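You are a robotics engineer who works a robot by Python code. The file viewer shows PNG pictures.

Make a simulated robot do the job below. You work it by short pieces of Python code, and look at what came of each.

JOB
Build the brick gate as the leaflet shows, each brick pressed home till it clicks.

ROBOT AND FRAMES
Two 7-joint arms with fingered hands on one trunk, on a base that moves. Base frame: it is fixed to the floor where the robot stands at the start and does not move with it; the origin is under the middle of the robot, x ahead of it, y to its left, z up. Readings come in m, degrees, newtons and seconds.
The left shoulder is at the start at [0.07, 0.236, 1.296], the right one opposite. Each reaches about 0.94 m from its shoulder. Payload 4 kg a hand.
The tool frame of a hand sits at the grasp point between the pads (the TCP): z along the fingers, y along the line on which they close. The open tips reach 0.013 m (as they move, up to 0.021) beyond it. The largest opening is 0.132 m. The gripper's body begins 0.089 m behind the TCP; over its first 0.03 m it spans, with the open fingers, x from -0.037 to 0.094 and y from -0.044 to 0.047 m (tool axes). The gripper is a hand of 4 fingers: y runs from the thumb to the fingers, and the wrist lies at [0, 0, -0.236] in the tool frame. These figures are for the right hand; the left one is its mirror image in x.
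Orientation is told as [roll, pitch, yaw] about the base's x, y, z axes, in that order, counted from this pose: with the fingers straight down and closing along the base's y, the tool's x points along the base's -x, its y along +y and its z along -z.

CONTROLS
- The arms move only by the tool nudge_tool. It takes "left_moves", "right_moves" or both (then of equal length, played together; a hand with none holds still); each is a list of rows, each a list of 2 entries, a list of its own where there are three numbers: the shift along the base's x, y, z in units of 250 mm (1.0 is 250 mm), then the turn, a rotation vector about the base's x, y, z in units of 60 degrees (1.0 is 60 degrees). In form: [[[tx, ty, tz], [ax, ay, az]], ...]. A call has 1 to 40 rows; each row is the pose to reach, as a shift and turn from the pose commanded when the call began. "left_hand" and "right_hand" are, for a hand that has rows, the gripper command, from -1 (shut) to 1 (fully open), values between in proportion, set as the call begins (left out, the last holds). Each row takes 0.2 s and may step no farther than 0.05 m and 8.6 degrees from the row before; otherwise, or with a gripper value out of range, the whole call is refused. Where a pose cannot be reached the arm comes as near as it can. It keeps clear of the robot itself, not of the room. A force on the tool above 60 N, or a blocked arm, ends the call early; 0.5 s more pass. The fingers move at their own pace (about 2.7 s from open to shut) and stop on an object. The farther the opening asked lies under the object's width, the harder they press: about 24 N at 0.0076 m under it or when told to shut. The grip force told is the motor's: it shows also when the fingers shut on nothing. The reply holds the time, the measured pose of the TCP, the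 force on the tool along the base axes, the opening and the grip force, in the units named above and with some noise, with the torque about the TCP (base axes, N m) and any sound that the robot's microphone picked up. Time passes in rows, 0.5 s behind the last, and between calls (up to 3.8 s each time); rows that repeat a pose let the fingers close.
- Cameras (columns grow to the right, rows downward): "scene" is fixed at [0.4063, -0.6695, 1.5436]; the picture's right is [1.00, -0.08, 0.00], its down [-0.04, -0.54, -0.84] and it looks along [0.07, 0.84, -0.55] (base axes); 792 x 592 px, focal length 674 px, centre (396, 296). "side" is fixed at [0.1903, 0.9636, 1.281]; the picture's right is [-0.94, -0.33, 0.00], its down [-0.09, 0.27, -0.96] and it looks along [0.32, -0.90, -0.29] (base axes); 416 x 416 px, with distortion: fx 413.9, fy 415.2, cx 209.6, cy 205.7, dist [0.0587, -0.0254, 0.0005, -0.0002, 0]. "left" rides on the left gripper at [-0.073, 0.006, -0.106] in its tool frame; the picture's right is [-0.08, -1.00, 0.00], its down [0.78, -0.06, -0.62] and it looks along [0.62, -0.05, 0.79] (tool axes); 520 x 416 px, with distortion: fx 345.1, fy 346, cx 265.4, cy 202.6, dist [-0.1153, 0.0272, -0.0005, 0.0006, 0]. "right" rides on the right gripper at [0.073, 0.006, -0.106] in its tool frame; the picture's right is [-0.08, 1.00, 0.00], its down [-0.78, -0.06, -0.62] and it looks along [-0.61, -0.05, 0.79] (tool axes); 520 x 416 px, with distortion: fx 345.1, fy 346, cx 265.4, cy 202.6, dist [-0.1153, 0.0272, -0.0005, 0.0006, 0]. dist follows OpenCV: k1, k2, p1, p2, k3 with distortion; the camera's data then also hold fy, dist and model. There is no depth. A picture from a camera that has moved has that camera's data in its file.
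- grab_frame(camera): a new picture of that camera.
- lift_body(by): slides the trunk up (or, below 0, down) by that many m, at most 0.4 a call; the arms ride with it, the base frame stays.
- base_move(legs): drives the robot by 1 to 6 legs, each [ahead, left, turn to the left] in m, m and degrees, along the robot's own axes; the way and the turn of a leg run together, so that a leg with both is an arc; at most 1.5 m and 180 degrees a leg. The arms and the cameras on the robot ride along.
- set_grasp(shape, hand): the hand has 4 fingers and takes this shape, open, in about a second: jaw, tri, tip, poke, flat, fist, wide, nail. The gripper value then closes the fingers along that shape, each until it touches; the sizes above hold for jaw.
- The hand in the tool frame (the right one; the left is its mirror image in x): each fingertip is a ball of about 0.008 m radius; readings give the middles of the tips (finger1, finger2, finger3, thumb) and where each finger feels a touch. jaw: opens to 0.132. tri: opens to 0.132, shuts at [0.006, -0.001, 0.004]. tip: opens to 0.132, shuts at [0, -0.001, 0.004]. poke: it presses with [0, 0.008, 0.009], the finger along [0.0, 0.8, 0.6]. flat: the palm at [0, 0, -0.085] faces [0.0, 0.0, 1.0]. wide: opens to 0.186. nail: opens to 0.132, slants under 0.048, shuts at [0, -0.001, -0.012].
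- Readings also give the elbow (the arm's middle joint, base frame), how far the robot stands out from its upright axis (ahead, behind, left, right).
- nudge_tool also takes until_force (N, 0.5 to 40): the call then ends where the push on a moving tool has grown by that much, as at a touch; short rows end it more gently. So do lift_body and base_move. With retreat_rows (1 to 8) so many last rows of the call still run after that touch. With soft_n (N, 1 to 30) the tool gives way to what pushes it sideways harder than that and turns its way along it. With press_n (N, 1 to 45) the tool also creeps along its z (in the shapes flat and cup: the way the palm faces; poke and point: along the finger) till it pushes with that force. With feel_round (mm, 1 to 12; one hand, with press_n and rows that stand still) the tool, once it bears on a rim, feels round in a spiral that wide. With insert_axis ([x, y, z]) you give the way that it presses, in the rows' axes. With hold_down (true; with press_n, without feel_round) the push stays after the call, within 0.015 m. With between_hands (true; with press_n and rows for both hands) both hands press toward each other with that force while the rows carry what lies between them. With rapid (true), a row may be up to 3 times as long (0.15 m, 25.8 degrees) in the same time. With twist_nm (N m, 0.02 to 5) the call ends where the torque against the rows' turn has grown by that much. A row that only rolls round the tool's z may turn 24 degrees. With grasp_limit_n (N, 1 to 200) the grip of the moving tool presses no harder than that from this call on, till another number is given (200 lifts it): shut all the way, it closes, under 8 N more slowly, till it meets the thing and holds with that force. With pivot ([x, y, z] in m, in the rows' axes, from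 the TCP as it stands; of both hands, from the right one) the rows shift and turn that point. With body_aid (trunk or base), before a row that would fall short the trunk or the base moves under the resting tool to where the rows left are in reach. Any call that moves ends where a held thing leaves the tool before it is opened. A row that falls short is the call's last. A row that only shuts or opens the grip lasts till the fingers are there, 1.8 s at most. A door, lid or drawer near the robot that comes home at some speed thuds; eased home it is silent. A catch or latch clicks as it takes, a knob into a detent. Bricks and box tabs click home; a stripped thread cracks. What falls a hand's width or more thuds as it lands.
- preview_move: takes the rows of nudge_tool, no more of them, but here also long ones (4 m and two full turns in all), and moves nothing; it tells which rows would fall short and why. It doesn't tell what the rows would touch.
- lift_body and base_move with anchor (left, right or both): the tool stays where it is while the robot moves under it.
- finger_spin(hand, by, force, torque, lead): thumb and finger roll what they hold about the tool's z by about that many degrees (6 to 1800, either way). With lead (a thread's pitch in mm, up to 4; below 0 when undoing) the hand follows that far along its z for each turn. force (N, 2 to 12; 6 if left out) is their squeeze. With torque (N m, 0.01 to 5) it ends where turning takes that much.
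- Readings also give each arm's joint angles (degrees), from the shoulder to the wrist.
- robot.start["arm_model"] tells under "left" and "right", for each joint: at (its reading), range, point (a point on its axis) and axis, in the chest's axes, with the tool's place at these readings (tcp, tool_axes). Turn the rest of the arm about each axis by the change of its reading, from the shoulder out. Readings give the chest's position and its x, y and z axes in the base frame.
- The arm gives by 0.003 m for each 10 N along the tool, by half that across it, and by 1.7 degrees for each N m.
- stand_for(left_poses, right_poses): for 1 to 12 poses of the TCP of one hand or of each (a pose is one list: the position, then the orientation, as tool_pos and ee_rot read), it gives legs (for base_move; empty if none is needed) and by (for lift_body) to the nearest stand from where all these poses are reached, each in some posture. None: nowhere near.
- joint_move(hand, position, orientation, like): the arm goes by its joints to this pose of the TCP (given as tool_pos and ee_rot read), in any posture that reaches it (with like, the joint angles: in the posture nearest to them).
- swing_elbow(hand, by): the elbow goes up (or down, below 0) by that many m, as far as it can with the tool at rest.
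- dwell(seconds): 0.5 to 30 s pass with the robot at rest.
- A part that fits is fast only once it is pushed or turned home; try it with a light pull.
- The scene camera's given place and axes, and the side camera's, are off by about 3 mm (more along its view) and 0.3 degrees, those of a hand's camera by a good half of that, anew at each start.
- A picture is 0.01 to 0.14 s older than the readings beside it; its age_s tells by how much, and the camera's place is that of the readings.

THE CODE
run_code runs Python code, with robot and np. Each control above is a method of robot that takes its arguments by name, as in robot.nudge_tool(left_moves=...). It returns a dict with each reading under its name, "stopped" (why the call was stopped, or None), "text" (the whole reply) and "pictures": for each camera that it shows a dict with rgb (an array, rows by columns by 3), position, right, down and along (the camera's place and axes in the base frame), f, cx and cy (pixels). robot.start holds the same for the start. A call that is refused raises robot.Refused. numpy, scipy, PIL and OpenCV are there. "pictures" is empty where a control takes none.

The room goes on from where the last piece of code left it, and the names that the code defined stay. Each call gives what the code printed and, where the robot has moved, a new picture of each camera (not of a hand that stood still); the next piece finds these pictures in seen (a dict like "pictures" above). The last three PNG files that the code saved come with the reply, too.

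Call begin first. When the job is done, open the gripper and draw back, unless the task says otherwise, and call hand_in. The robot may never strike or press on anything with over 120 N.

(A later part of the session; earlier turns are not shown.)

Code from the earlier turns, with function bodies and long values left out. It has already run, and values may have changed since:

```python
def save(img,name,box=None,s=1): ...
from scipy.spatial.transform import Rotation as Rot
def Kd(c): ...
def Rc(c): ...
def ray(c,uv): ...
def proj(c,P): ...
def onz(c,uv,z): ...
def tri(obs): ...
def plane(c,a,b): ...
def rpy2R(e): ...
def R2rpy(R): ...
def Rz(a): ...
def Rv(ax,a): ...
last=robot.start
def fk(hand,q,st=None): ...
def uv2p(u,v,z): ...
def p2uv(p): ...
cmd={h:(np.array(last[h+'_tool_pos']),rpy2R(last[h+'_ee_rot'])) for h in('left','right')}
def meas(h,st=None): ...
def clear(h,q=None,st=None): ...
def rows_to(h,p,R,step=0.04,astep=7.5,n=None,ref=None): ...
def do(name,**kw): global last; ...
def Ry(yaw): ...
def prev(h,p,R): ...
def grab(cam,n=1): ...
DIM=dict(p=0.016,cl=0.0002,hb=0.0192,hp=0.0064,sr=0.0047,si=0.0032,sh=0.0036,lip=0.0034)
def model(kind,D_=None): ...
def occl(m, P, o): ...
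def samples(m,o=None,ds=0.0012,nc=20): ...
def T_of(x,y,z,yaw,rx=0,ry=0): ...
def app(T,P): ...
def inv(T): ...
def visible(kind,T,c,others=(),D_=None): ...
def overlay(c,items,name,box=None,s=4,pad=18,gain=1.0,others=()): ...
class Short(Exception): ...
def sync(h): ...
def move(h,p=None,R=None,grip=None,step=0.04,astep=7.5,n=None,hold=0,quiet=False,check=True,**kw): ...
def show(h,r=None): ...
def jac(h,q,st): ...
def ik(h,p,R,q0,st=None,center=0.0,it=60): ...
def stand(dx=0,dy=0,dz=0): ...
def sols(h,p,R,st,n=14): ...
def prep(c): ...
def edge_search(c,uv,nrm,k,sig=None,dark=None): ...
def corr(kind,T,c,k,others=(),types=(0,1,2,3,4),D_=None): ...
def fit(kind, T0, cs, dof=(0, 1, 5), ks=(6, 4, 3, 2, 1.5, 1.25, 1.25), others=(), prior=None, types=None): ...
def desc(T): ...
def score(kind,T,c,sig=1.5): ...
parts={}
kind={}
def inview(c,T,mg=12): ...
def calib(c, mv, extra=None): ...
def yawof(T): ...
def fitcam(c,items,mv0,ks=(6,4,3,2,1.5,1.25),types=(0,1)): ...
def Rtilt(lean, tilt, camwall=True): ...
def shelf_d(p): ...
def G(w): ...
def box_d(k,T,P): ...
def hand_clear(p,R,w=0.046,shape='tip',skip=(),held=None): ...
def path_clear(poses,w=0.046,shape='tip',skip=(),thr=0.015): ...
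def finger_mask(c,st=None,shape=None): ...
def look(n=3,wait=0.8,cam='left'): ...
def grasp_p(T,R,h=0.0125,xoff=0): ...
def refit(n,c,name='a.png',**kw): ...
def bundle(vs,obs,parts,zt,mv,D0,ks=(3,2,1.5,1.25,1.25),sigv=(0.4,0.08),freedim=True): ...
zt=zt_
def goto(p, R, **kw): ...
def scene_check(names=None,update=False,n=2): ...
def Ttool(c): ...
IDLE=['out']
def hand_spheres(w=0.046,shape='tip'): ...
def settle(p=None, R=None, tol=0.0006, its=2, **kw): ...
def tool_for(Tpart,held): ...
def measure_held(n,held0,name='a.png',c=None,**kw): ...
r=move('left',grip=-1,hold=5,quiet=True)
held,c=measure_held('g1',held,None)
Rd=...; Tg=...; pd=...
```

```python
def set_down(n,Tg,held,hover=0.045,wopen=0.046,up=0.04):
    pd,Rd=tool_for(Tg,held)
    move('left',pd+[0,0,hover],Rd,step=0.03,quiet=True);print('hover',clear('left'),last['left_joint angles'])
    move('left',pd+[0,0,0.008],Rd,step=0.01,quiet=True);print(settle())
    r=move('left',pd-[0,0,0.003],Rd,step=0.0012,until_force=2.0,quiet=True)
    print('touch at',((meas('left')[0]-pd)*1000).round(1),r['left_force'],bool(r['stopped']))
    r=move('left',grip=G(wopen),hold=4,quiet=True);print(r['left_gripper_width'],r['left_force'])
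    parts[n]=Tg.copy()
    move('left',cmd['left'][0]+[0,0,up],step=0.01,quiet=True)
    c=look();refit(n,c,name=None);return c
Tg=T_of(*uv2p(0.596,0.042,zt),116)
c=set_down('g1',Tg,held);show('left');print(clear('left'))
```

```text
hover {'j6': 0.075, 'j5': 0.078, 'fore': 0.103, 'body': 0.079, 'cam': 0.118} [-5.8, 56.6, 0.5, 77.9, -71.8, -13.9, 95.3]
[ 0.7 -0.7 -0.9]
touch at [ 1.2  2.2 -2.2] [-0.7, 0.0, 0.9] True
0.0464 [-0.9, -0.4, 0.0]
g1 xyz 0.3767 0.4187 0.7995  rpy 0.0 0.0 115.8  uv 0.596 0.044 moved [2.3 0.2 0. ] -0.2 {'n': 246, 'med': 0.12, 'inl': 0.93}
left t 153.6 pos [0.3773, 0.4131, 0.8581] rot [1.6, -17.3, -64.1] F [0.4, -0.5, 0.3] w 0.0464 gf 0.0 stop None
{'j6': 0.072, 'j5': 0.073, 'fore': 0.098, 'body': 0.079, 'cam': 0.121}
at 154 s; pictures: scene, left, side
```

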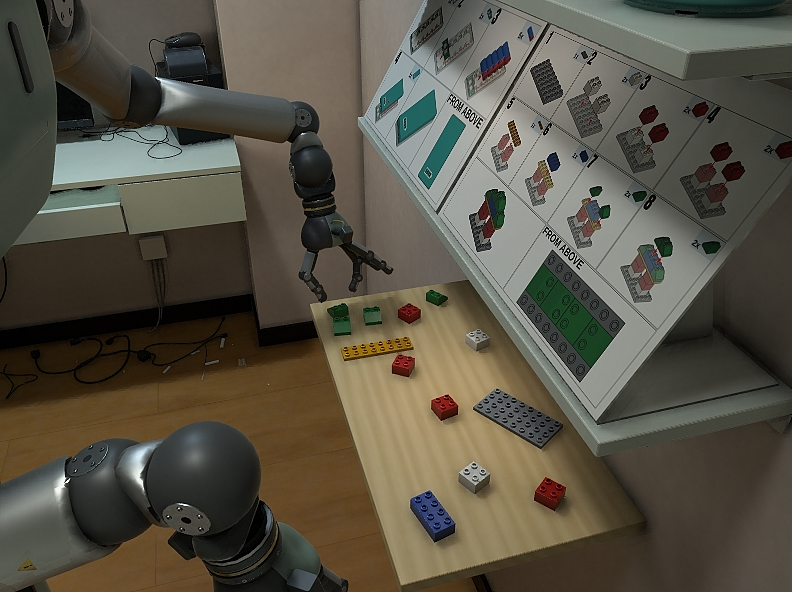

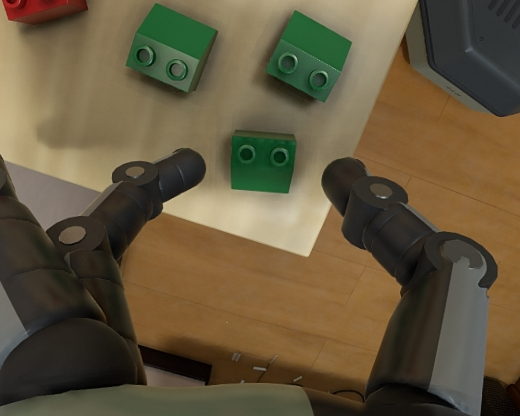

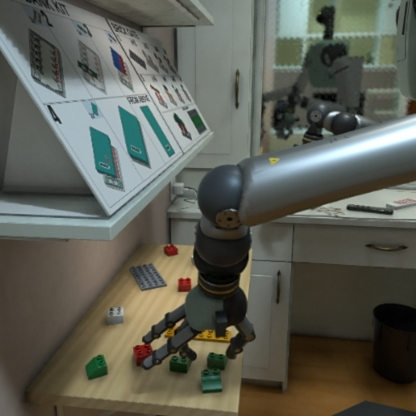

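```python
def Rpick(lean,tilt,roll=0):
    R=Rtilt(lean,tilt);d=np.array([np.cos(np.radians(lean)),np.sin(np.radians(lean)),0])
    R2=Rv(d,roll)@R
    if (R2[2,1]<R[2,1])==(roll>0): R2=Rv(d,-roll)@R
    return R2
def interp(a,b,t):
    rv=Rot.from_matrix(b[1]@a[1].T).as_rotvec();return a[0]+(b[0]-a[0])*t,Rot.from_rotvec(rv*t).as_matrix()@a[1]
def safe(p,R=None,w=None,skip=(),lim=0.014,step=0.03,shape='tip',plim=3.0,**kw):
    R=cmd['left'][1] if R is None else R;a=cmd['left'];b=(np.array(p,float),R)
    pc=path_clear([a,b],w=w or max(last['left_gripper_width'],0.032),skip=skip,shape=shape)
    bad={k:v for k,v in pc.items() if v<(plim if k not in('shelf','wall','table') else {'shelf':lim*1000,'wall':8,'table':-1}[k])}
    if bad: raise Short('path '+str(bad))
    t_=robot.preview_move(left_moves=rows_to('left',*b))['text']
    if 'every row is in reach' not in t_: raise Short(t_.split('\n')[0])
    dist=np.linalg.norm(b[0]-a[0]);ang=np.degrees(np.linalg.norm(Rot.from_matrix(b[1]@a[1].T).as_rotvec()))
    t=0
    while t<1-1e-9:
        cl=min(clear('left').values());dt=min(1-t,max(0.03,1.2*cl)/max(dist,1e-6),60/max(ang,1e-6))
        if 1-t-dt<0.25*dt: dt=1-t
        nx=interp(a,b,t+dt);q,e,m=ik('left',*nx,last['left_joint angles']);cn=clear('left',q)
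        if min(cn.values())<lim and min(cn.values())<cl: raise Short('predicted %s q %s'%(cn,q.round()))
        move('left',*nx,step=step,quiet=True,check=False,**kw);t+=dt
    print('at',p2uv(meas('left')[0]),'q',np.round(last['left_joint angles']),'clear',min(clear('left').values()),min(clear('left'),key=clear('left').get),pc)
IDLE[0]='out'
safe(uv2p(0.50,0.04,0.875))
safe(uv2p(0.30,0.05,0.875),Rtilt(195,20))
Rg=Rpick(180+yawof(parts['w1']),21,4);pg=grasp_p(parts['w1'],Rg,h=0.0135)
print(R2rpy(Rg),Rg[:,1])
safe(uv2p(0.16,0.09,0.865),Rg)
safe(pg+[0,0,0.03],Rg)
c=look();refit('w1',c)
```

```text
at [0.4992 0.0398 0.8764] q [ -4.  54.  -5.  92. -72. -21. 111.] clear 0.074 body {}
at [0.2996 0.0481 0.8774] q [ -6.  19. -12. 110. -42. -80. 164.] clear 0.085 cam {}
[  4.2836 -20.9464  36.7233] [-0.6177  0.7833  0.0698]
at [0.1583 0.0892 0.8675] q [ 20.  10. -48.  86.  -1. -93. 172.] clear 0.067 body {}
at [0.1252 0.1409 0.8472] q [ 26.   2. -48.  68.  10. -86. 161.] clear 0.027 j6 {'w1': 13.7}
w1 xyz 0.5670 -0.0185 0.7995  rpy 0.0 0.0 38.0  uv 0.130 0.144 moved [0.5 1.8 0. ] -0.2 {'n': 300, 'med': 0.15, 'inl': 0.91}
at 164 s; pictures: scene, left, side, a.png
```

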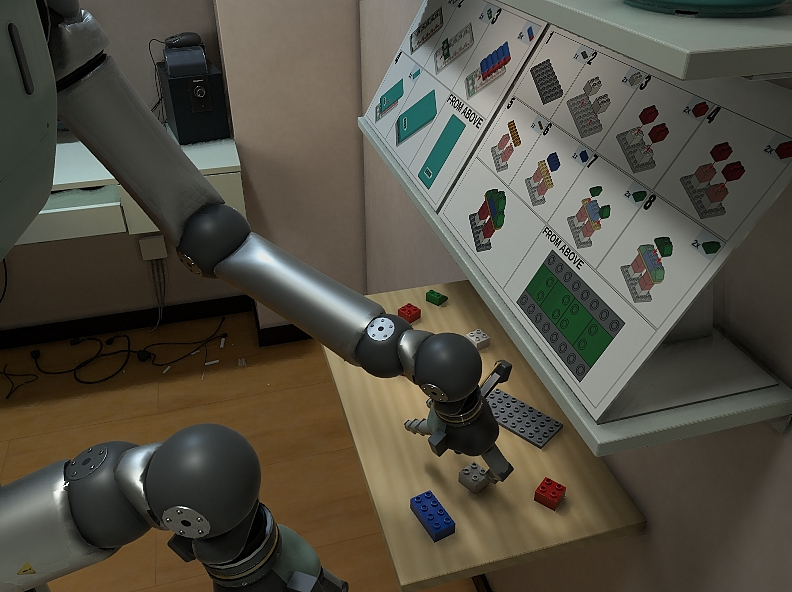

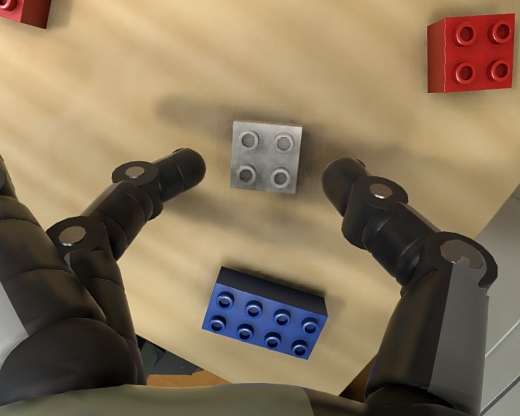

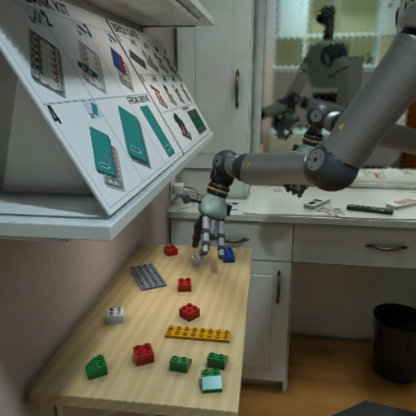

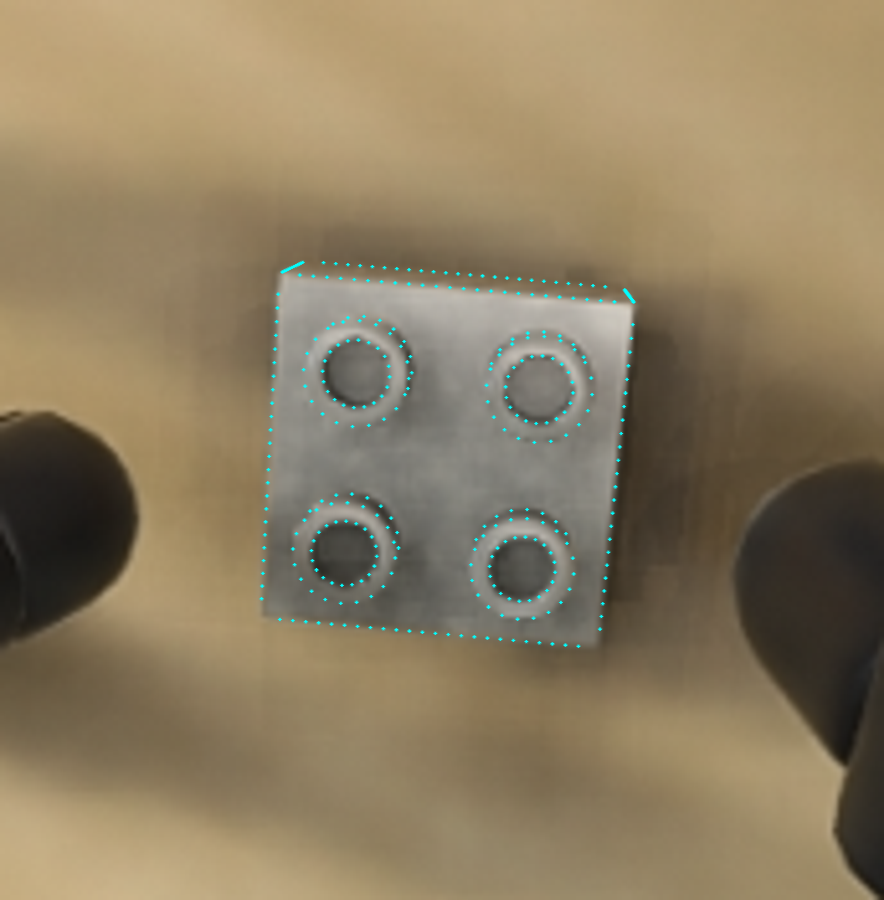

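```python
def grasp(n,Rg,h=0.0135,xoff=0,lift=0.028,grip=-1,name=None):
    pg=grasp_p(parts[n],Rg,h=h,xoff=xoff);old=IDLE[0];IDLE[0]='in'
    print('grasp clearance',path_clear([cmd['left'],(pg,Rg)],w=last['left_gripper_width'],skip=(n,),shape='jaw' if last['left_shape']=='jaw' else 'tip'))
    move('left',pg+[0,0,0.012],Rg,step=0.008,quiet=True);settle()
    r=move('left',pg,Rg,step=0.003,until_force=4,quiet=True)
    if r['stopped']: show('left');raise Short('touch on the way down')
    print('settled',settle(until_force=4))
    r=move('left',grip=grip,hold=6,quiet=True);print('w',r['left_gripper_width'],'gf',r['left_gripper_force'],'F',r['left_force'],r['left_fingertips'],r.get('left_touch'))
    h0=inv(Ttool({'tool':meas('left')}))@parts[n]
    move('left',cmd['left'][0]+[0,0,lift],step=0.007,quiet=True)
    stash[n]=parts.pop(n)
    return measure_held(n,h0,name)[0]
stash={}
held=grasp('w1',Rg)
Tg=T_of(*uv2p(0.335,0.047,zt),11.4);pd,Rd=tool_for(Tg,held)
print(path_clear([cmd['left'],(pd+[0,0,0.035],Rd),(pd,Rd)],w=0.046))
```

```text
grasp clearance {'table': 2.1}
left t 168.0 pos [0.5671, -0.0211, 0.8176] rot [4.2, -21.0, 36.7] F [-0.4, 0.6, 1.6] w 0.0459 gf 0.0 stop stopped in row 5 (left hand): the force on the tool changed by as much as was asked; the commanded pose now lies on the row's line, as far along as the tool got
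   >> ["stopped in row 5 (left hand): the force on the tool changed by as much as was asked; the commanded pose now lies on the row's line, as far along as the tool got"]
Traceback (most recent call last):
  File "code35", line 15, in <module>
    held=grasp('w1',Rg)
  File "code35", line 7, in grasp
    if r['stopped']: show('left');raise Short('touch on the way down')
                                  ^^^^^^^^^^^^^^^^^^^^^^^^^^^^^^^^^^^^
Short: touch on the way down
at 168 s; pictures: scene, left, side
```

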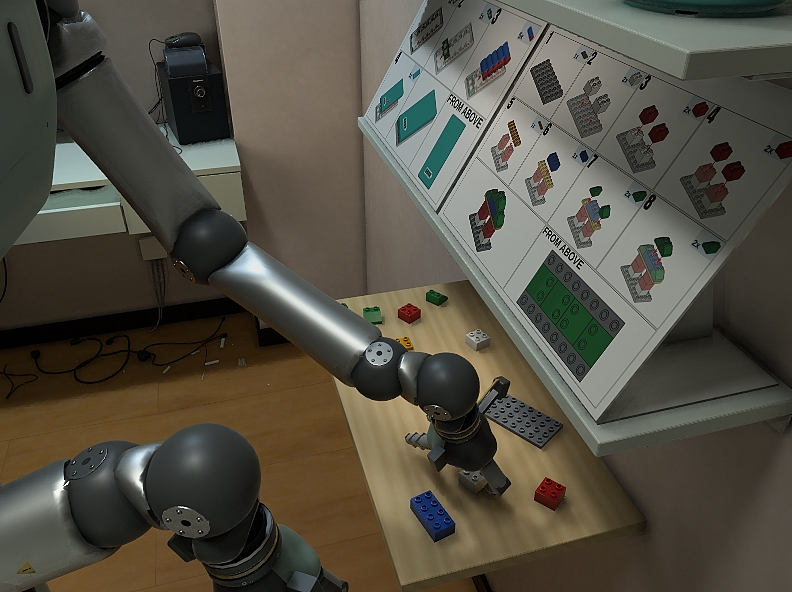

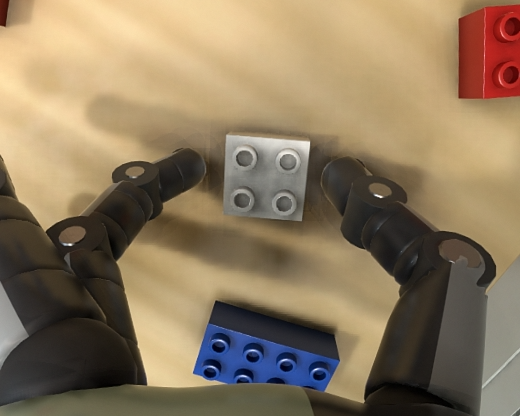

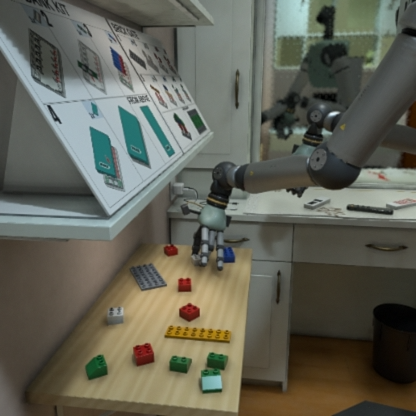

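```python
print(last['left_fingertips'],last.get('left_touch'))
def close_lift(n,lift=0.028,grip=-1,name=None,**kw):
    r=move('left',grip=grip,hold=6,quiet=True,**kw);print('w',r['left_gripper_width'],'gf',r['left_gripper_force'],'F',r['left_force'],r['left_fingertips'],r.get('left_touch'))
    h0=inv(Ttool({'tool':meas('left')}))@parts[n]
    move('left',cmd['left'][0]+[0,0,lift],step=0.007,quiet=True)
    stash[n]=parts.pop(n)
    return measure_held(n,h0,name)[0]
def grasp(n,Rg,h=0.0145,xoff=0,lift=0.028,grip=-1,name=None):
    pg=grasp_p(parts[n],Rg,h=h,xoff=xoff);IDLE[0]='in'
    print('grasp clearance',path_clear([cmd['left'],(pg,Rg)],w=last['left_gripper_width'],skip=(n,),shape='jaw' if last['left_shape']=='jaw' else 'tip'))
    move('left',pg+[0,0,0.008],Rg,step=0.006,quiet=True,until_force=4);settle()
    r=move('left',pg,Rg,step=0.0016,until_force=4,quiet=True)
    if r['stopped'] and meas('left')[0][2]-pg[2]>0.002: show('left');raise Short('touch on the way down')
    if not r['stopped']: print('settled',settle(until_force=4))
    return close_lift(n,lift,grip,name)
move('left',cmd['left'][0]+[0,0,0.001],quiet=True)
held=close_lift('w1')
Tg=T_of(*uv2p(0.335,0.047,zt),11.4);pd,Rd=tool_for(Tg,held)
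print(path_clear([cmd['left'],(pd+[0,0,0.035],Rd),(pd,Rd)],w=0.046))
```

```text
[[-0.023, 0.1018, -0.0118], [-0.0003, 0.0314, 0.0054], [0.024, 0.1015, -0.0118], [-0.0008, -0.0329, 0.0044]] [None, None, None, [0.0055, -0.036, 0.0142]]
w 0.0263 gf 24.5 F [0.3, 0.1, -0.9] [[-0.0232, 0.0796, 0.0032], [0.0, 0.0206, 0.005], [0.023, 0.0813, 0.003], [0.0007, -0.0206, 0.0032]] [None, [0.0003, 0.0175, 0.0047], None, [-0.0003, -0.0149, 0.0037]]
held w1 xyz 0.5662 -0.0183 0.8277  rpy -0.2 -0.3 37.8  uv 0.130 0.144 {'n': 298, 'med': 0.12, 'inl': 0.93} in tool [ 6.1 -0.7 17.7] change [ 0.7 -1.2  0.1] [ 0.3 -0.3  0.1]
{'yel': 12.9, 'table': 4.1}
at 173 s; pictures: scene, left, side
```

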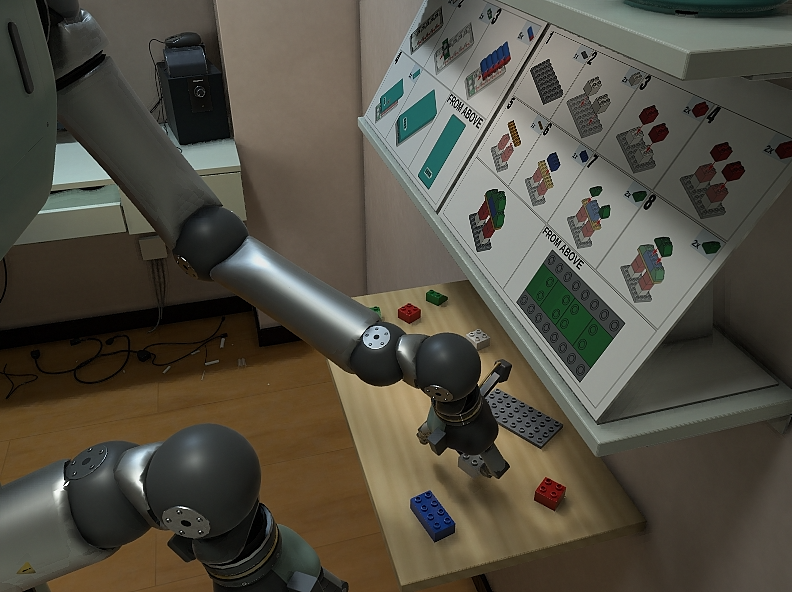

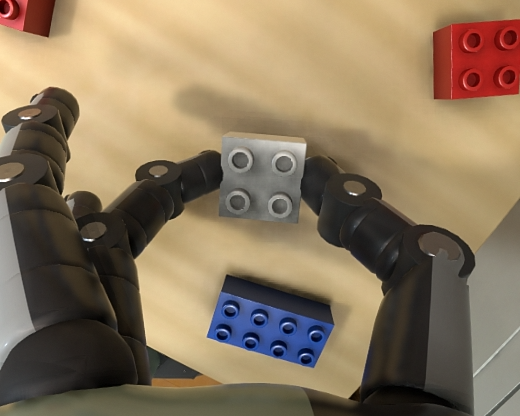

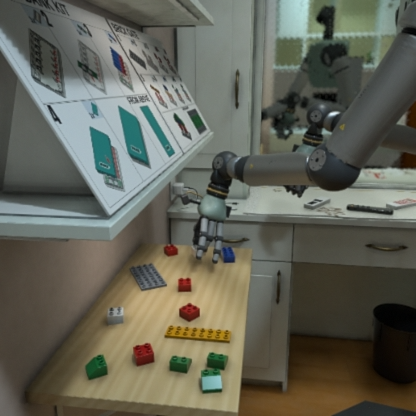

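```python
def set_down(n,Tg,held,hover=0.035,wopen=0.046,up=0.035):
    pd,Rd=tool_for(Tg,held);IDLE[0]='in'
    print('set-down clearance',path_clear([(pd+[0,0,hover],Rd),(pd,Rd)],w=wopen))
    safe(pd+[0,0,hover],Rd)
    move('left',pd+[0,0,0.008],Rd,step=0.01,quiet=True);settle()
    r=move('left',pd-[0,0,0.003],Rd,step=0.0012,until_force=2.0,quiet=True)
    print('touch at',((meas('left')[0]-pd)*1000).round(1),r['left_force'],bool(r['stopped']))
    r=move('left',grip=G(wopen),hold=4,quiet=True);print(r['left_gripper_width'],r['left_force'])
    parts[n]=Tg.copy();IDLE[0]='out'
    move('left',cmd['left'][0]+[0,0,up],step=0.01,quiet=True)
    c=look();refit(n,c,name=None);return c
safe(uv2p(0.20,0.07,0.853),interp(cmd['left'],(pd,Rd),0.5)[1])
c=set_down('w1',Tg,held)
r=do('set_grasp',shape='poke',hand='left') if False else None
```

```text
at [0.204  0.0688 0.8525] q [ 11.  18. -49.  95.  19. -86. 143.] clear 0.1 body {}
set-down clearance {'yel': 12.9, 'table': 4.1}
at [0.3352 0.0438 0.8544] q [-12.  20. -18. 110.   4. -76. 120.] clear 0.107 cam {}
touch at [-1.4  1.4 -1.7] [0.8, 0.2, 0.2] True
0.0468 [0.0, -0.9, 2.8]
w1 xyz 0.4306 0.1659 0.7995  rpy 0.0 0.0 11.1  uv 0.337 0.047 moved [-0.3  2.3  0. ] -0.3 {'n': 323, 'med': 0.17, 'inl': 0.85}
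at 187 s; pictures: scene, left, side
```

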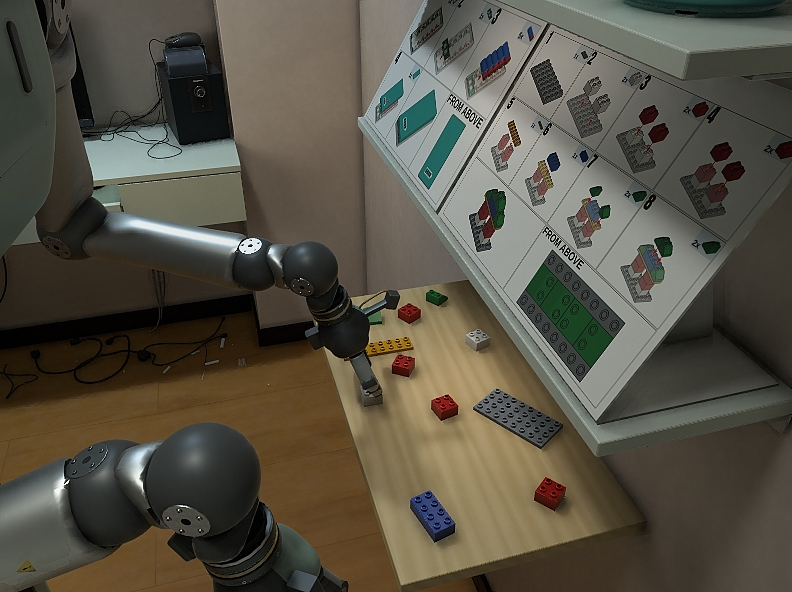

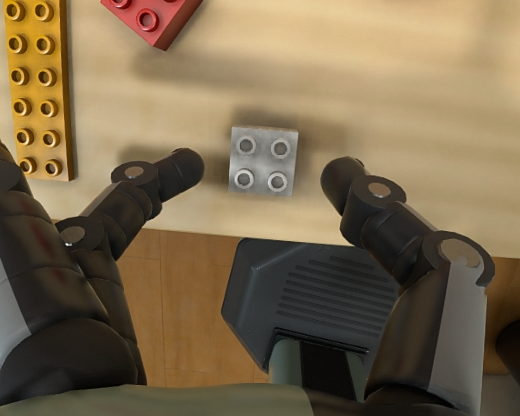

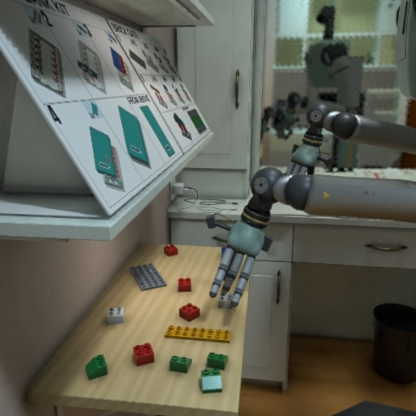

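```python
safe(uv2p(0.25,0.08,0.885),Rtilt(191.4,25))
r=do('set_grasp',shape='poke',hand='left');print(r['left_fingertips'],r['left_gripper_width'])
r=do('dwell',seconds=1.0);print(r['left_fingertips'])
save(grab('scene')['rgb'],'a.png',(300,230,500,430),4);save(grab('side')['rgb'],'b.png',(160,140,320,300),5)
```

```text
at [0.2518 0.0813 0.8856] q [ -2.  18. -29. 107.  10. -78. 123.] clear 0.067 cam {}
[[-0.0233, 0.0089, -0.0307], [-0.0003, 0.0105, -0.0275], [0.0225, 0.0097, -0.0314], [0.0007, 0.0014, 0.0051]] 0.0
[[-0.0237, 0.0106, -0.0331], [-0.0001, 0.0116, -0.0332], [0.0228, 0.0111, -0.0329], [-0.0001, 0.0003, 0.0042]]
at 191 s; pictures: scene, left, side, a.png, b.png
```

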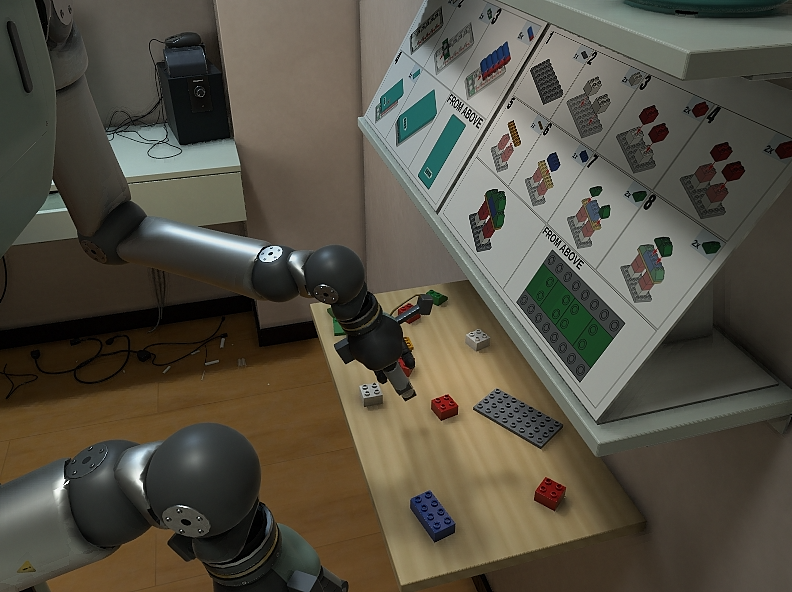

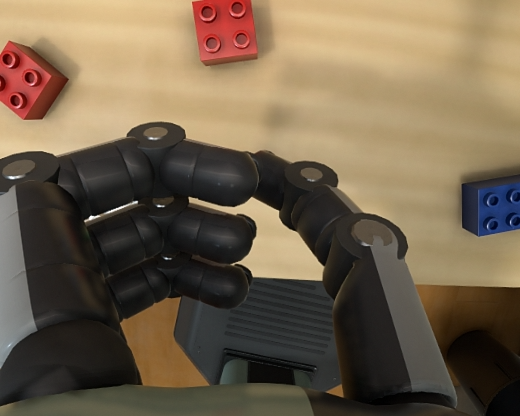

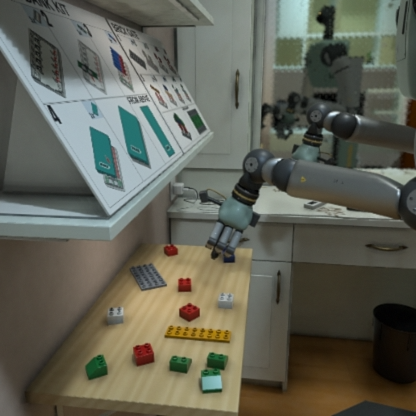

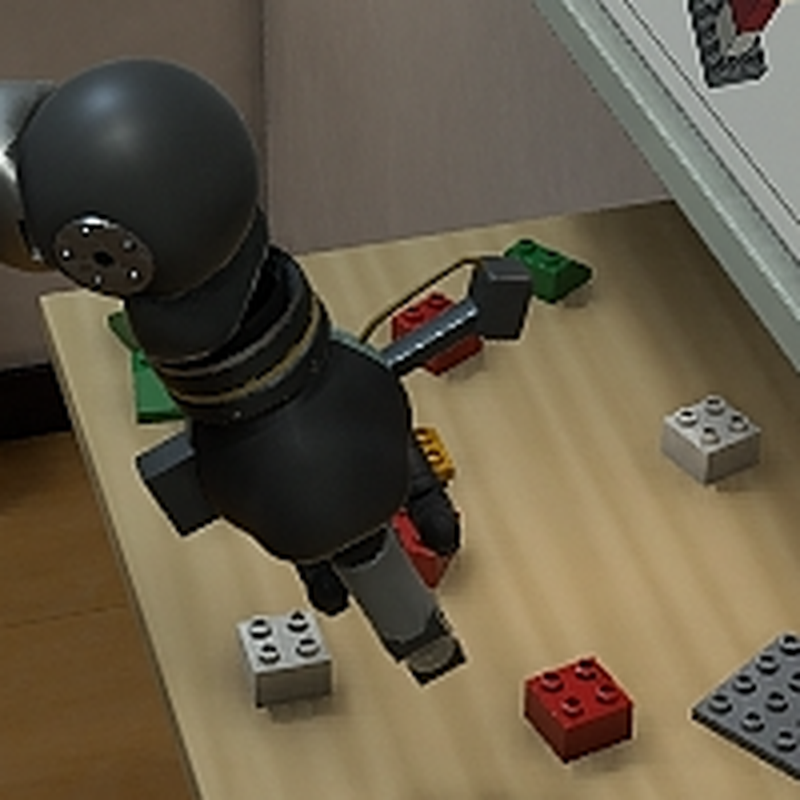

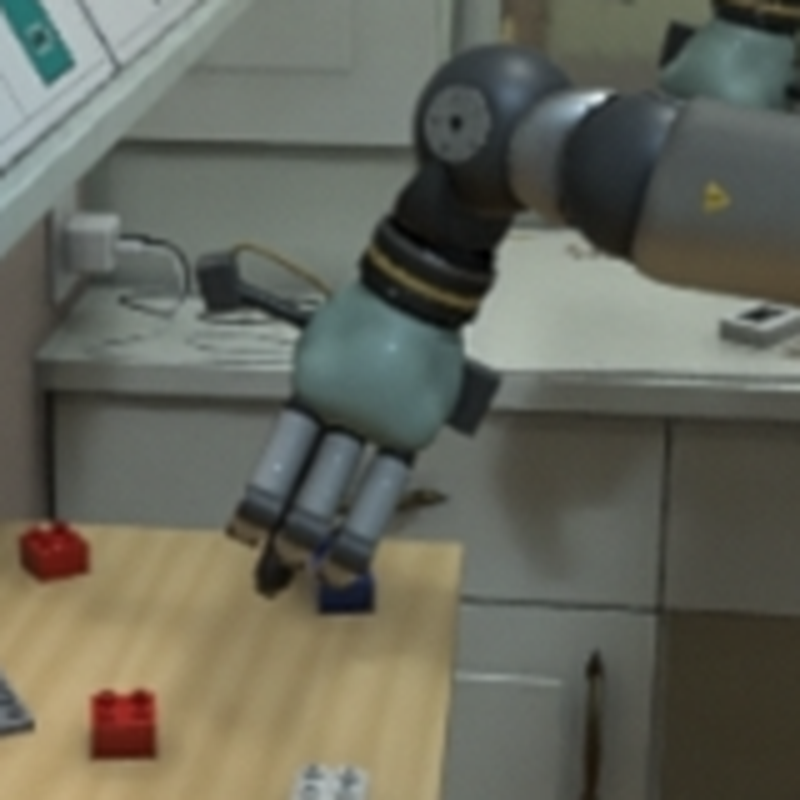

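```python
_hs=hand_spheres
def hand_spheres(w=0.046,shape='tip'):
    if shape!='poke': return _hs(w,shape)
    o=[]
    def seg(a,b,r,tag,n=5):
        for t in np.linspace(0,1,n): o.append((*(np.array(a)*(1-t)+np.array(b)*t),r,tag))
    seg((0,-0.028,-0.09),(0,-0.036,-0.048),0.012,2);seg((0,-0.036,-0.048),(0,-0.02,-0.012),0.012,2);seg((0,-0.02,-0.012),(0,0,0.004),0.011,0)
    for x in(-0.023,0,0.023):
        seg((x,0.028,-0.09),(x,0.058,-0.048),0.011,2);seg((x,0.058,-0.048),(x,0.035,-0.026),0.010,1);seg((x,0.035,-0.026),(x,0.011,-0.031),0.009,1)
    h=_hs(w,'tip');return np.vstack([np.array(o),h[h[:,4]>=3]])
def part_gap(k,T,skip=()):
    P=samples(model(k))[0];P=app(T,P[P[:,2]<0.001]+[0,0,0.003])
    return {n:round(float(box_d(kind[n],parts[n],P).min())*1000) for n in parts if n not in skip}
wp=[p2uv(parts['plate'][:3,3])[:2],(0.178,0.225),(0.175,0.14),(0.205,0.08)]
for a,b in zip(wp[:-1],wp[1:]):
    g={}
    for t in np.linspace(0,1,8):
        for n,v in part_gap('p48',T_of(*uv2p(*(np.array(a)*(1-t)+np.array(b)*t),zt),133),('plate',)).items(): g[n]=min(g.get(n,999),v)
    print(b,{n:v for n,v in g.items() if v<40})
Rp=Rtilt(200,32);THUMB=np.array([0,0.0005,0.004])
pc=app(parts['plate'],np.array([0,0,DIM['hp']+0.011]))-Rp@THUMB
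safe(uv2p(0.23,0.12,0.85),Rp,shape='poke')
safe(pc+[0,0,0.02],Rp,shape='poke',skip=('plate',))
c=look();c['mask'][115:,:380]=0;refit('plate',c)
```

```text
(0.178, 0.225) {'r1': 14, 'r2': 22}
(0.175, 0.14) {'r1': 14, 'r2': 14}
(0.205, 0.08) {'blue': 23, 'r2': 15}
at [0.2308 0.1246 0.8496] q [ 10.  21. -48.  93.  24. -71. 136.] clear 0.096 body {}
at [0.2306 0.2586 0.839 ] q [ 23.   9. -33.  66.   9. -60. 132.] clear 0.02 j6 {}
plate xyz 0.6587 0.1048 0.7995  rpy 0.0 0.0 132.9  uv 0.232 0.259 moved [1.  0.5 0. ] -0.1 {'n': 265, 'med': 0.09, 'inl': 0.98}
at 195 s; pictures: scene, left, side, a.png
```

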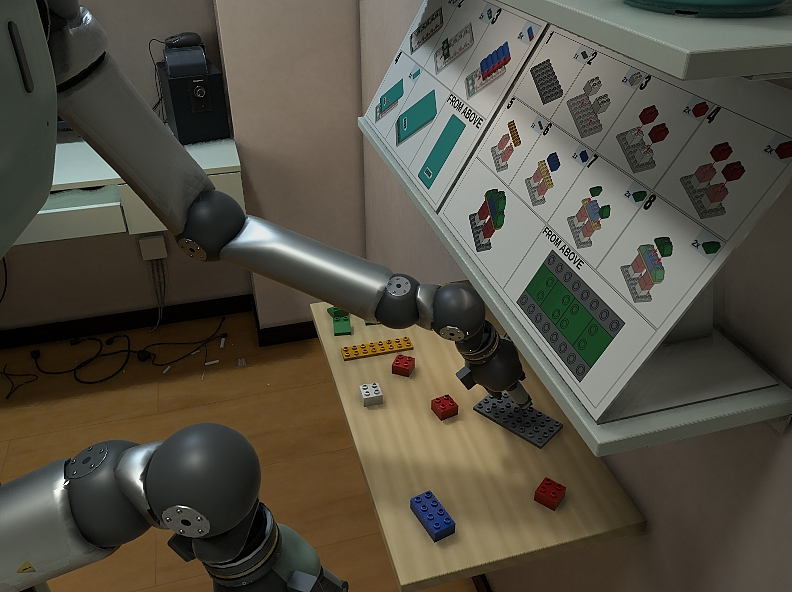

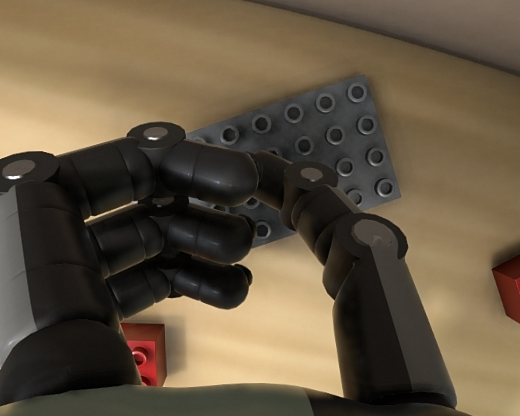

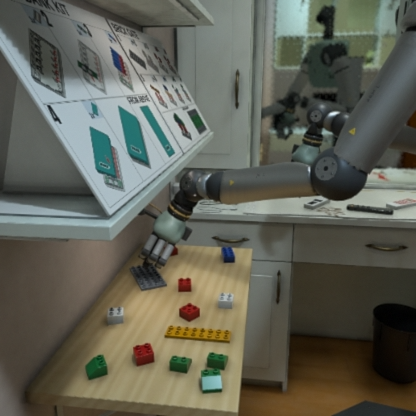

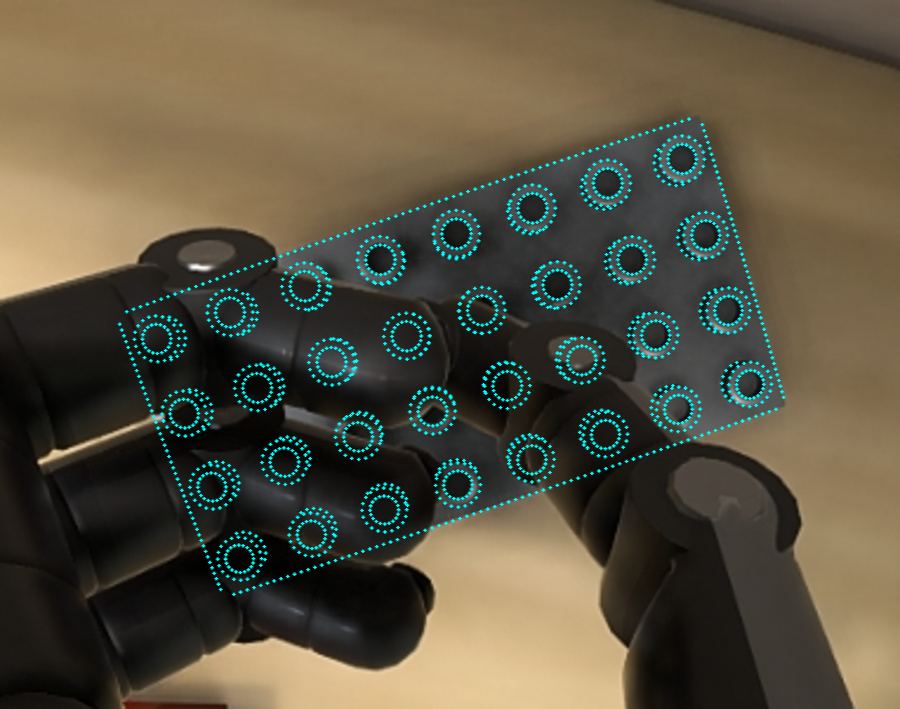

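```python
pc=app(parts['plate'],np.array([0,0,DIM['hp']+0.011]))-Rp@THUMB
move('left',pc+[0,0,0.008],Rp,step=0.006,quiet=True);print(settle())
r=move('left',pc-[0,0,0.004],Rp,step=0.0012,until_force=2.5);print(r.get('left_touch'))
off=meas('left')[0]-parts['plate'][:3,3]
def drag(uv,f=4):
    tgt=uv2p(*uv,zt)+off;tgt[2]=cmd['left'][0][2]
    r=move('left',tgt,Rp,step=0.005,press_n=f,insert_axis=[0,0,-1]);print(r.get('left_touch'))
    parts['plate'][:2,3]=(meas('left')[0]-off)[:2]
drag((0.208,0.243))
c=look(2,0,'scene');overlay(c,[('p48',parts['plate'])],'a.png',s=None,pad=40);
```

```text
[-1.7 -0.4  0.1]
left t 200.1 pos [0.6561, 0.1039, 0.8222] rot [0.3, -32.2, 19.9] F [1.0, -1.1, 0.2] w 0.0 gf 0.0 stop stopped in row 10 (left hand): the force on the tool changed by as much as was asked; the commanded pose now lies on the row's line, as far along as the tool got
   >> ["stopped in row 10 (left hand): the force on the tool changed by as much as was asked; the commanded pose now lies on the row's line, as far along as the tool got"]
   err mm [-0.8  0.3  6.2] deg [ 0.3 -0.1  0.1] q [23.0, 8.6, -33.2, 62.7, 10.0, -56.7, 131.8] {'j6': 0.04, 'j5': 0.05, 'fore': 0.059, 'body': 0.074, 'cam': 0.123}
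[None, None, None, [0.0066, 0.0026, 0.0148]]
left t 201.7 pos [0.6456, 0.0783, 0.821] rot [-0.1, -32.1, 20.2] F [-0.2, 2.1, 3.7] w 0.0 gf 0.1 stop None
   err mm [ 0.1  1.3 -1.2] deg [-0.  -0.1  0.1] q [22.2, 7.3, -35.8, 63.8, 13.3, -57.7, 131.7] {'j6': 0.043, 'j5': 0.063, 'fore': 0.073, 'body': 0.076, 'cam': 0.125}
[None, None, None, [0.0058, 0.0015, 0.0133]]
at 202 s; pictures: scene, left, side, a.png
```

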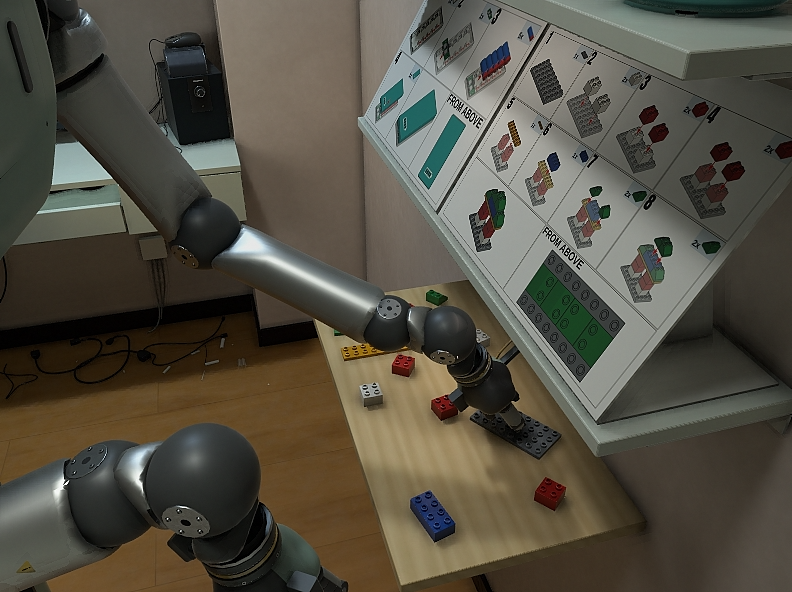

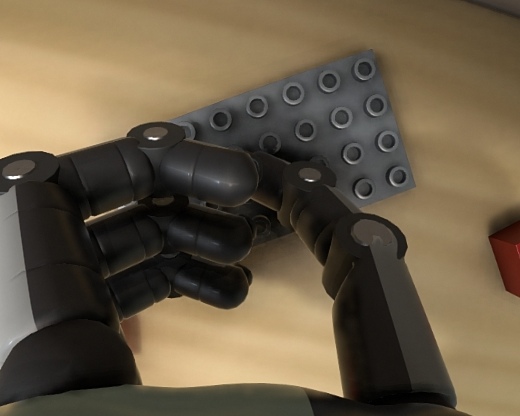

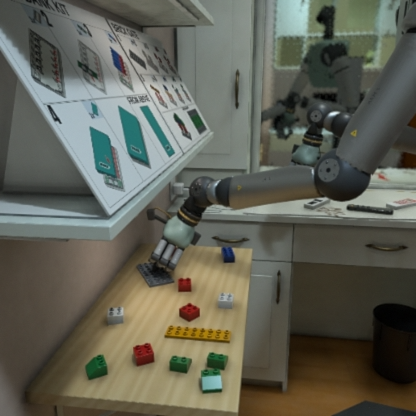

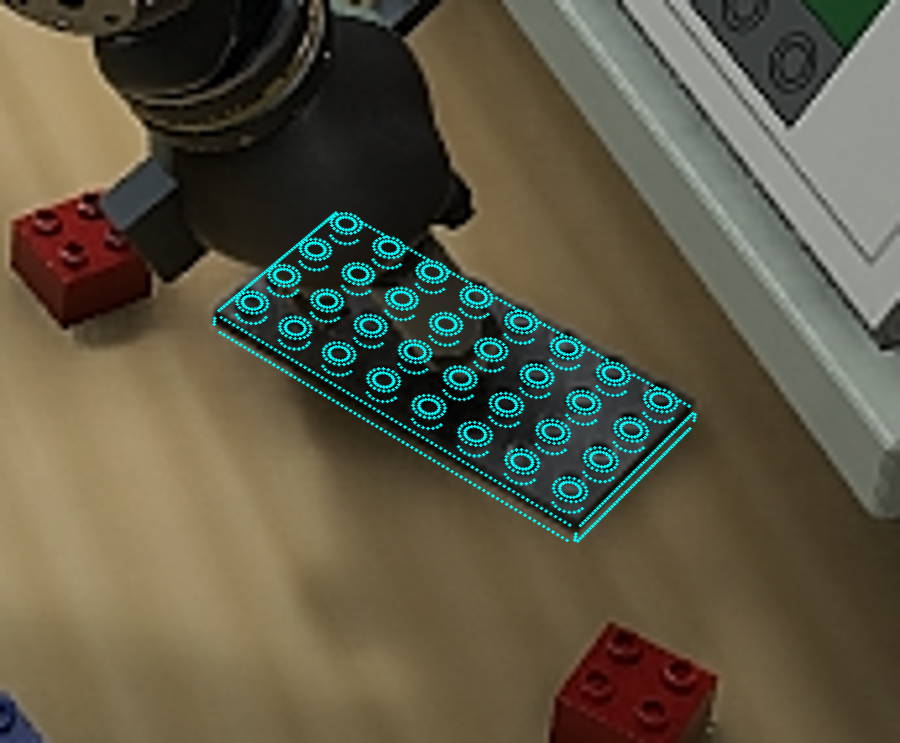

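```python
for uv in ((0.176,0.215),(0.172,0.14)):
    tgt=uv2p(*uv,zt)+off;print(path_clear([cmd['left'],(tgt,Rp)],shape='poke',skip=('plate',)))
    drag(uv)
c=look(2,0,'scene');overlay(c,[('p48',parts['plate'])],'a.png',s=None,pad=40);
```

```text
{'plate': 10.9}
left t 204.0 pos [0.6237, 0.0387, 0.8221] rot [0.0, -31.9, 19.5] F [1.2, 0.9, 2.8] w 0.0 gf 0.0 stop None
   err mm [-0.7 -1.4  1.1] deg [-0.   0.1 -0.5] q [21.0, 5.9, -40.7, 66.4, 18.6, -60.3, 131.1] {'j6': 0.05, 'j5': 0.085, 'fore': 0.095, 'body': 0.075, 'cam': 0.123}
[None, None, None, [0.0066, 0.0014, 0.0137]]
{'plate': 12.2}
left t 207.4 pos [0.552, 0.0208, 0.8222] rot [-0.2, -32.0, 20.2] F [1.5, 0.0, 4.0] w 0.0 gf 0.0 stop None
   err mm [ 0.3 -0.6  0.1] deg [-0.2 -0.1  0.1] q [14.0, 10.4, -49.3, 79.1, 30.2, -65.0, 129.5] {'j6': 0.101, 'j5': 0.154, 'fore': 0.164, 'body': 0.106, 'cam': 0.124}
[None, None, None, [0.0064, 0.0023, 0.0131]]
at 207 s; pictures: scene, left, side, a.png
```

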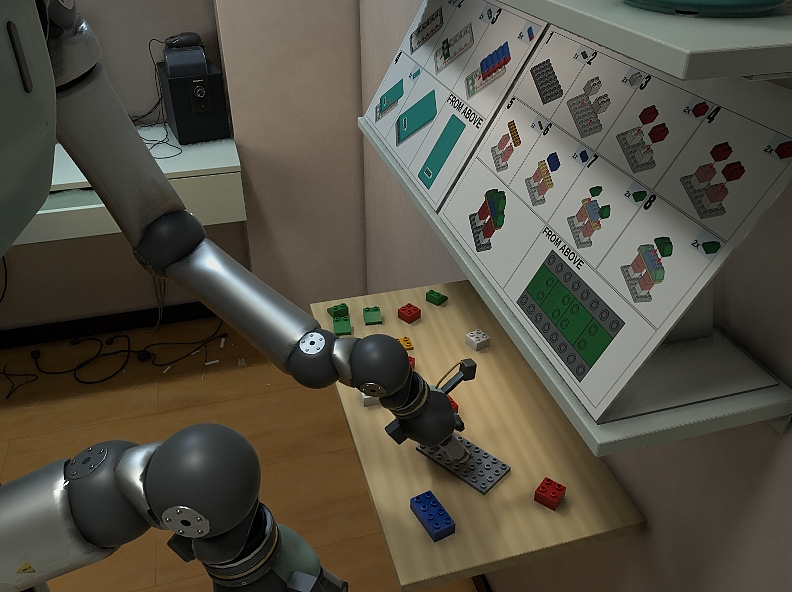

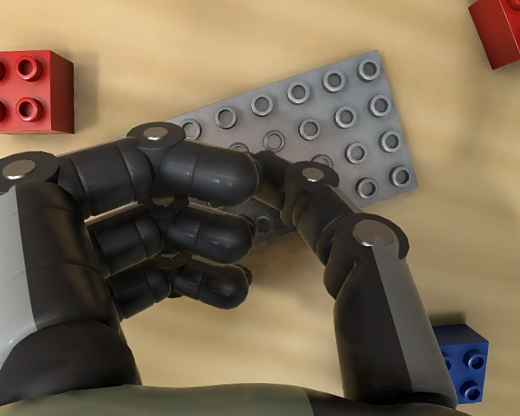

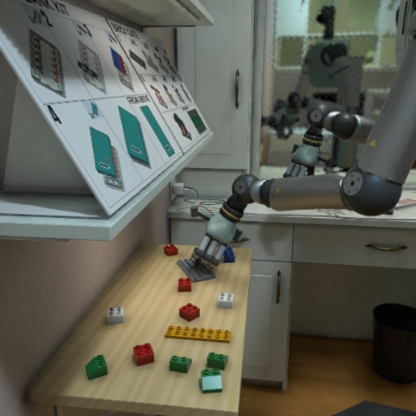

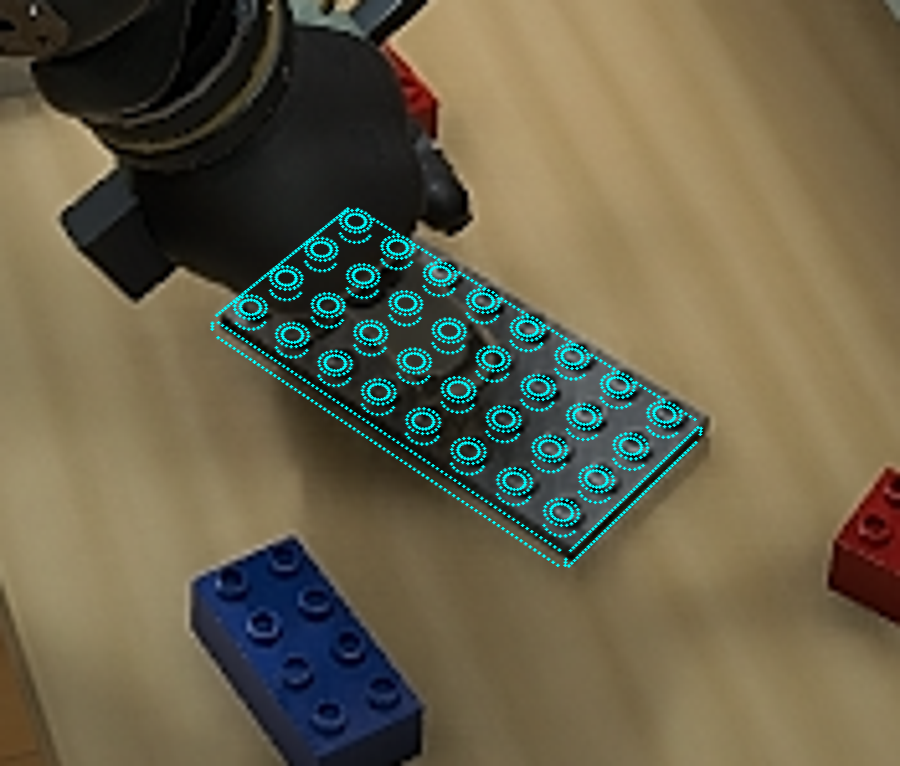

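```python
drag((0.203,0.068))
move('left',cmd['left'][0]+[0,0,0.05],step=0.008,quiet=True)
Rj=Ry(133-180)
safe(uv2p(0.20,0.06,0.875),Rj,shape='poke')
r=do('set_grasp',shape='jaw',hand='left');print(r['left_fingertips'])
c=look();refit('plate',c,ks=(10,8,6,4,3,2,1.5,1.25))
```

```text
left t 211.0 pos [0.475, 0.038, 0.8212] rot [-0.2, -32.0, 20.2] F [2.0, 0.2, 3.5] w 0.0 gf 0.2 stop None
   err mm [ 0.1  0.5 -1. ] deg [-0.2 -0.1  0.1] q [7.2, 18.4, -56.4, 91.9, 41.4, -67.1, 126.9] {'j6': 0.165, 'j5': 0.224, 'fore': 0.23, 'body': 0.158, 'cam': 0.135}
[None, None, None, [0.0061, 0.003, 0.0128]]
at [0.1989 0.0592 0.8737] q [  6.  -3. -13.  93.  -9. -99.  63.] clear 0.032 j6 {}
[[-0.0229, 0.0692, 0.006], [-0.0006, 0.0686, 0.0055], [0.0227, 0.0694, 0.0062], [0.0001, -0.0722, 0.0058]]
plate xyz 0.4802 0.0399 0.7995  rpy 0.0 0.0 132.0  uv 0.204 0.071 moved [2.6 1.  0. ] -0.9 {'n': 1516, 'med': 0.15, 'inl': 0.88}
at 217 s; pictures: scene, left, side, a.png
```

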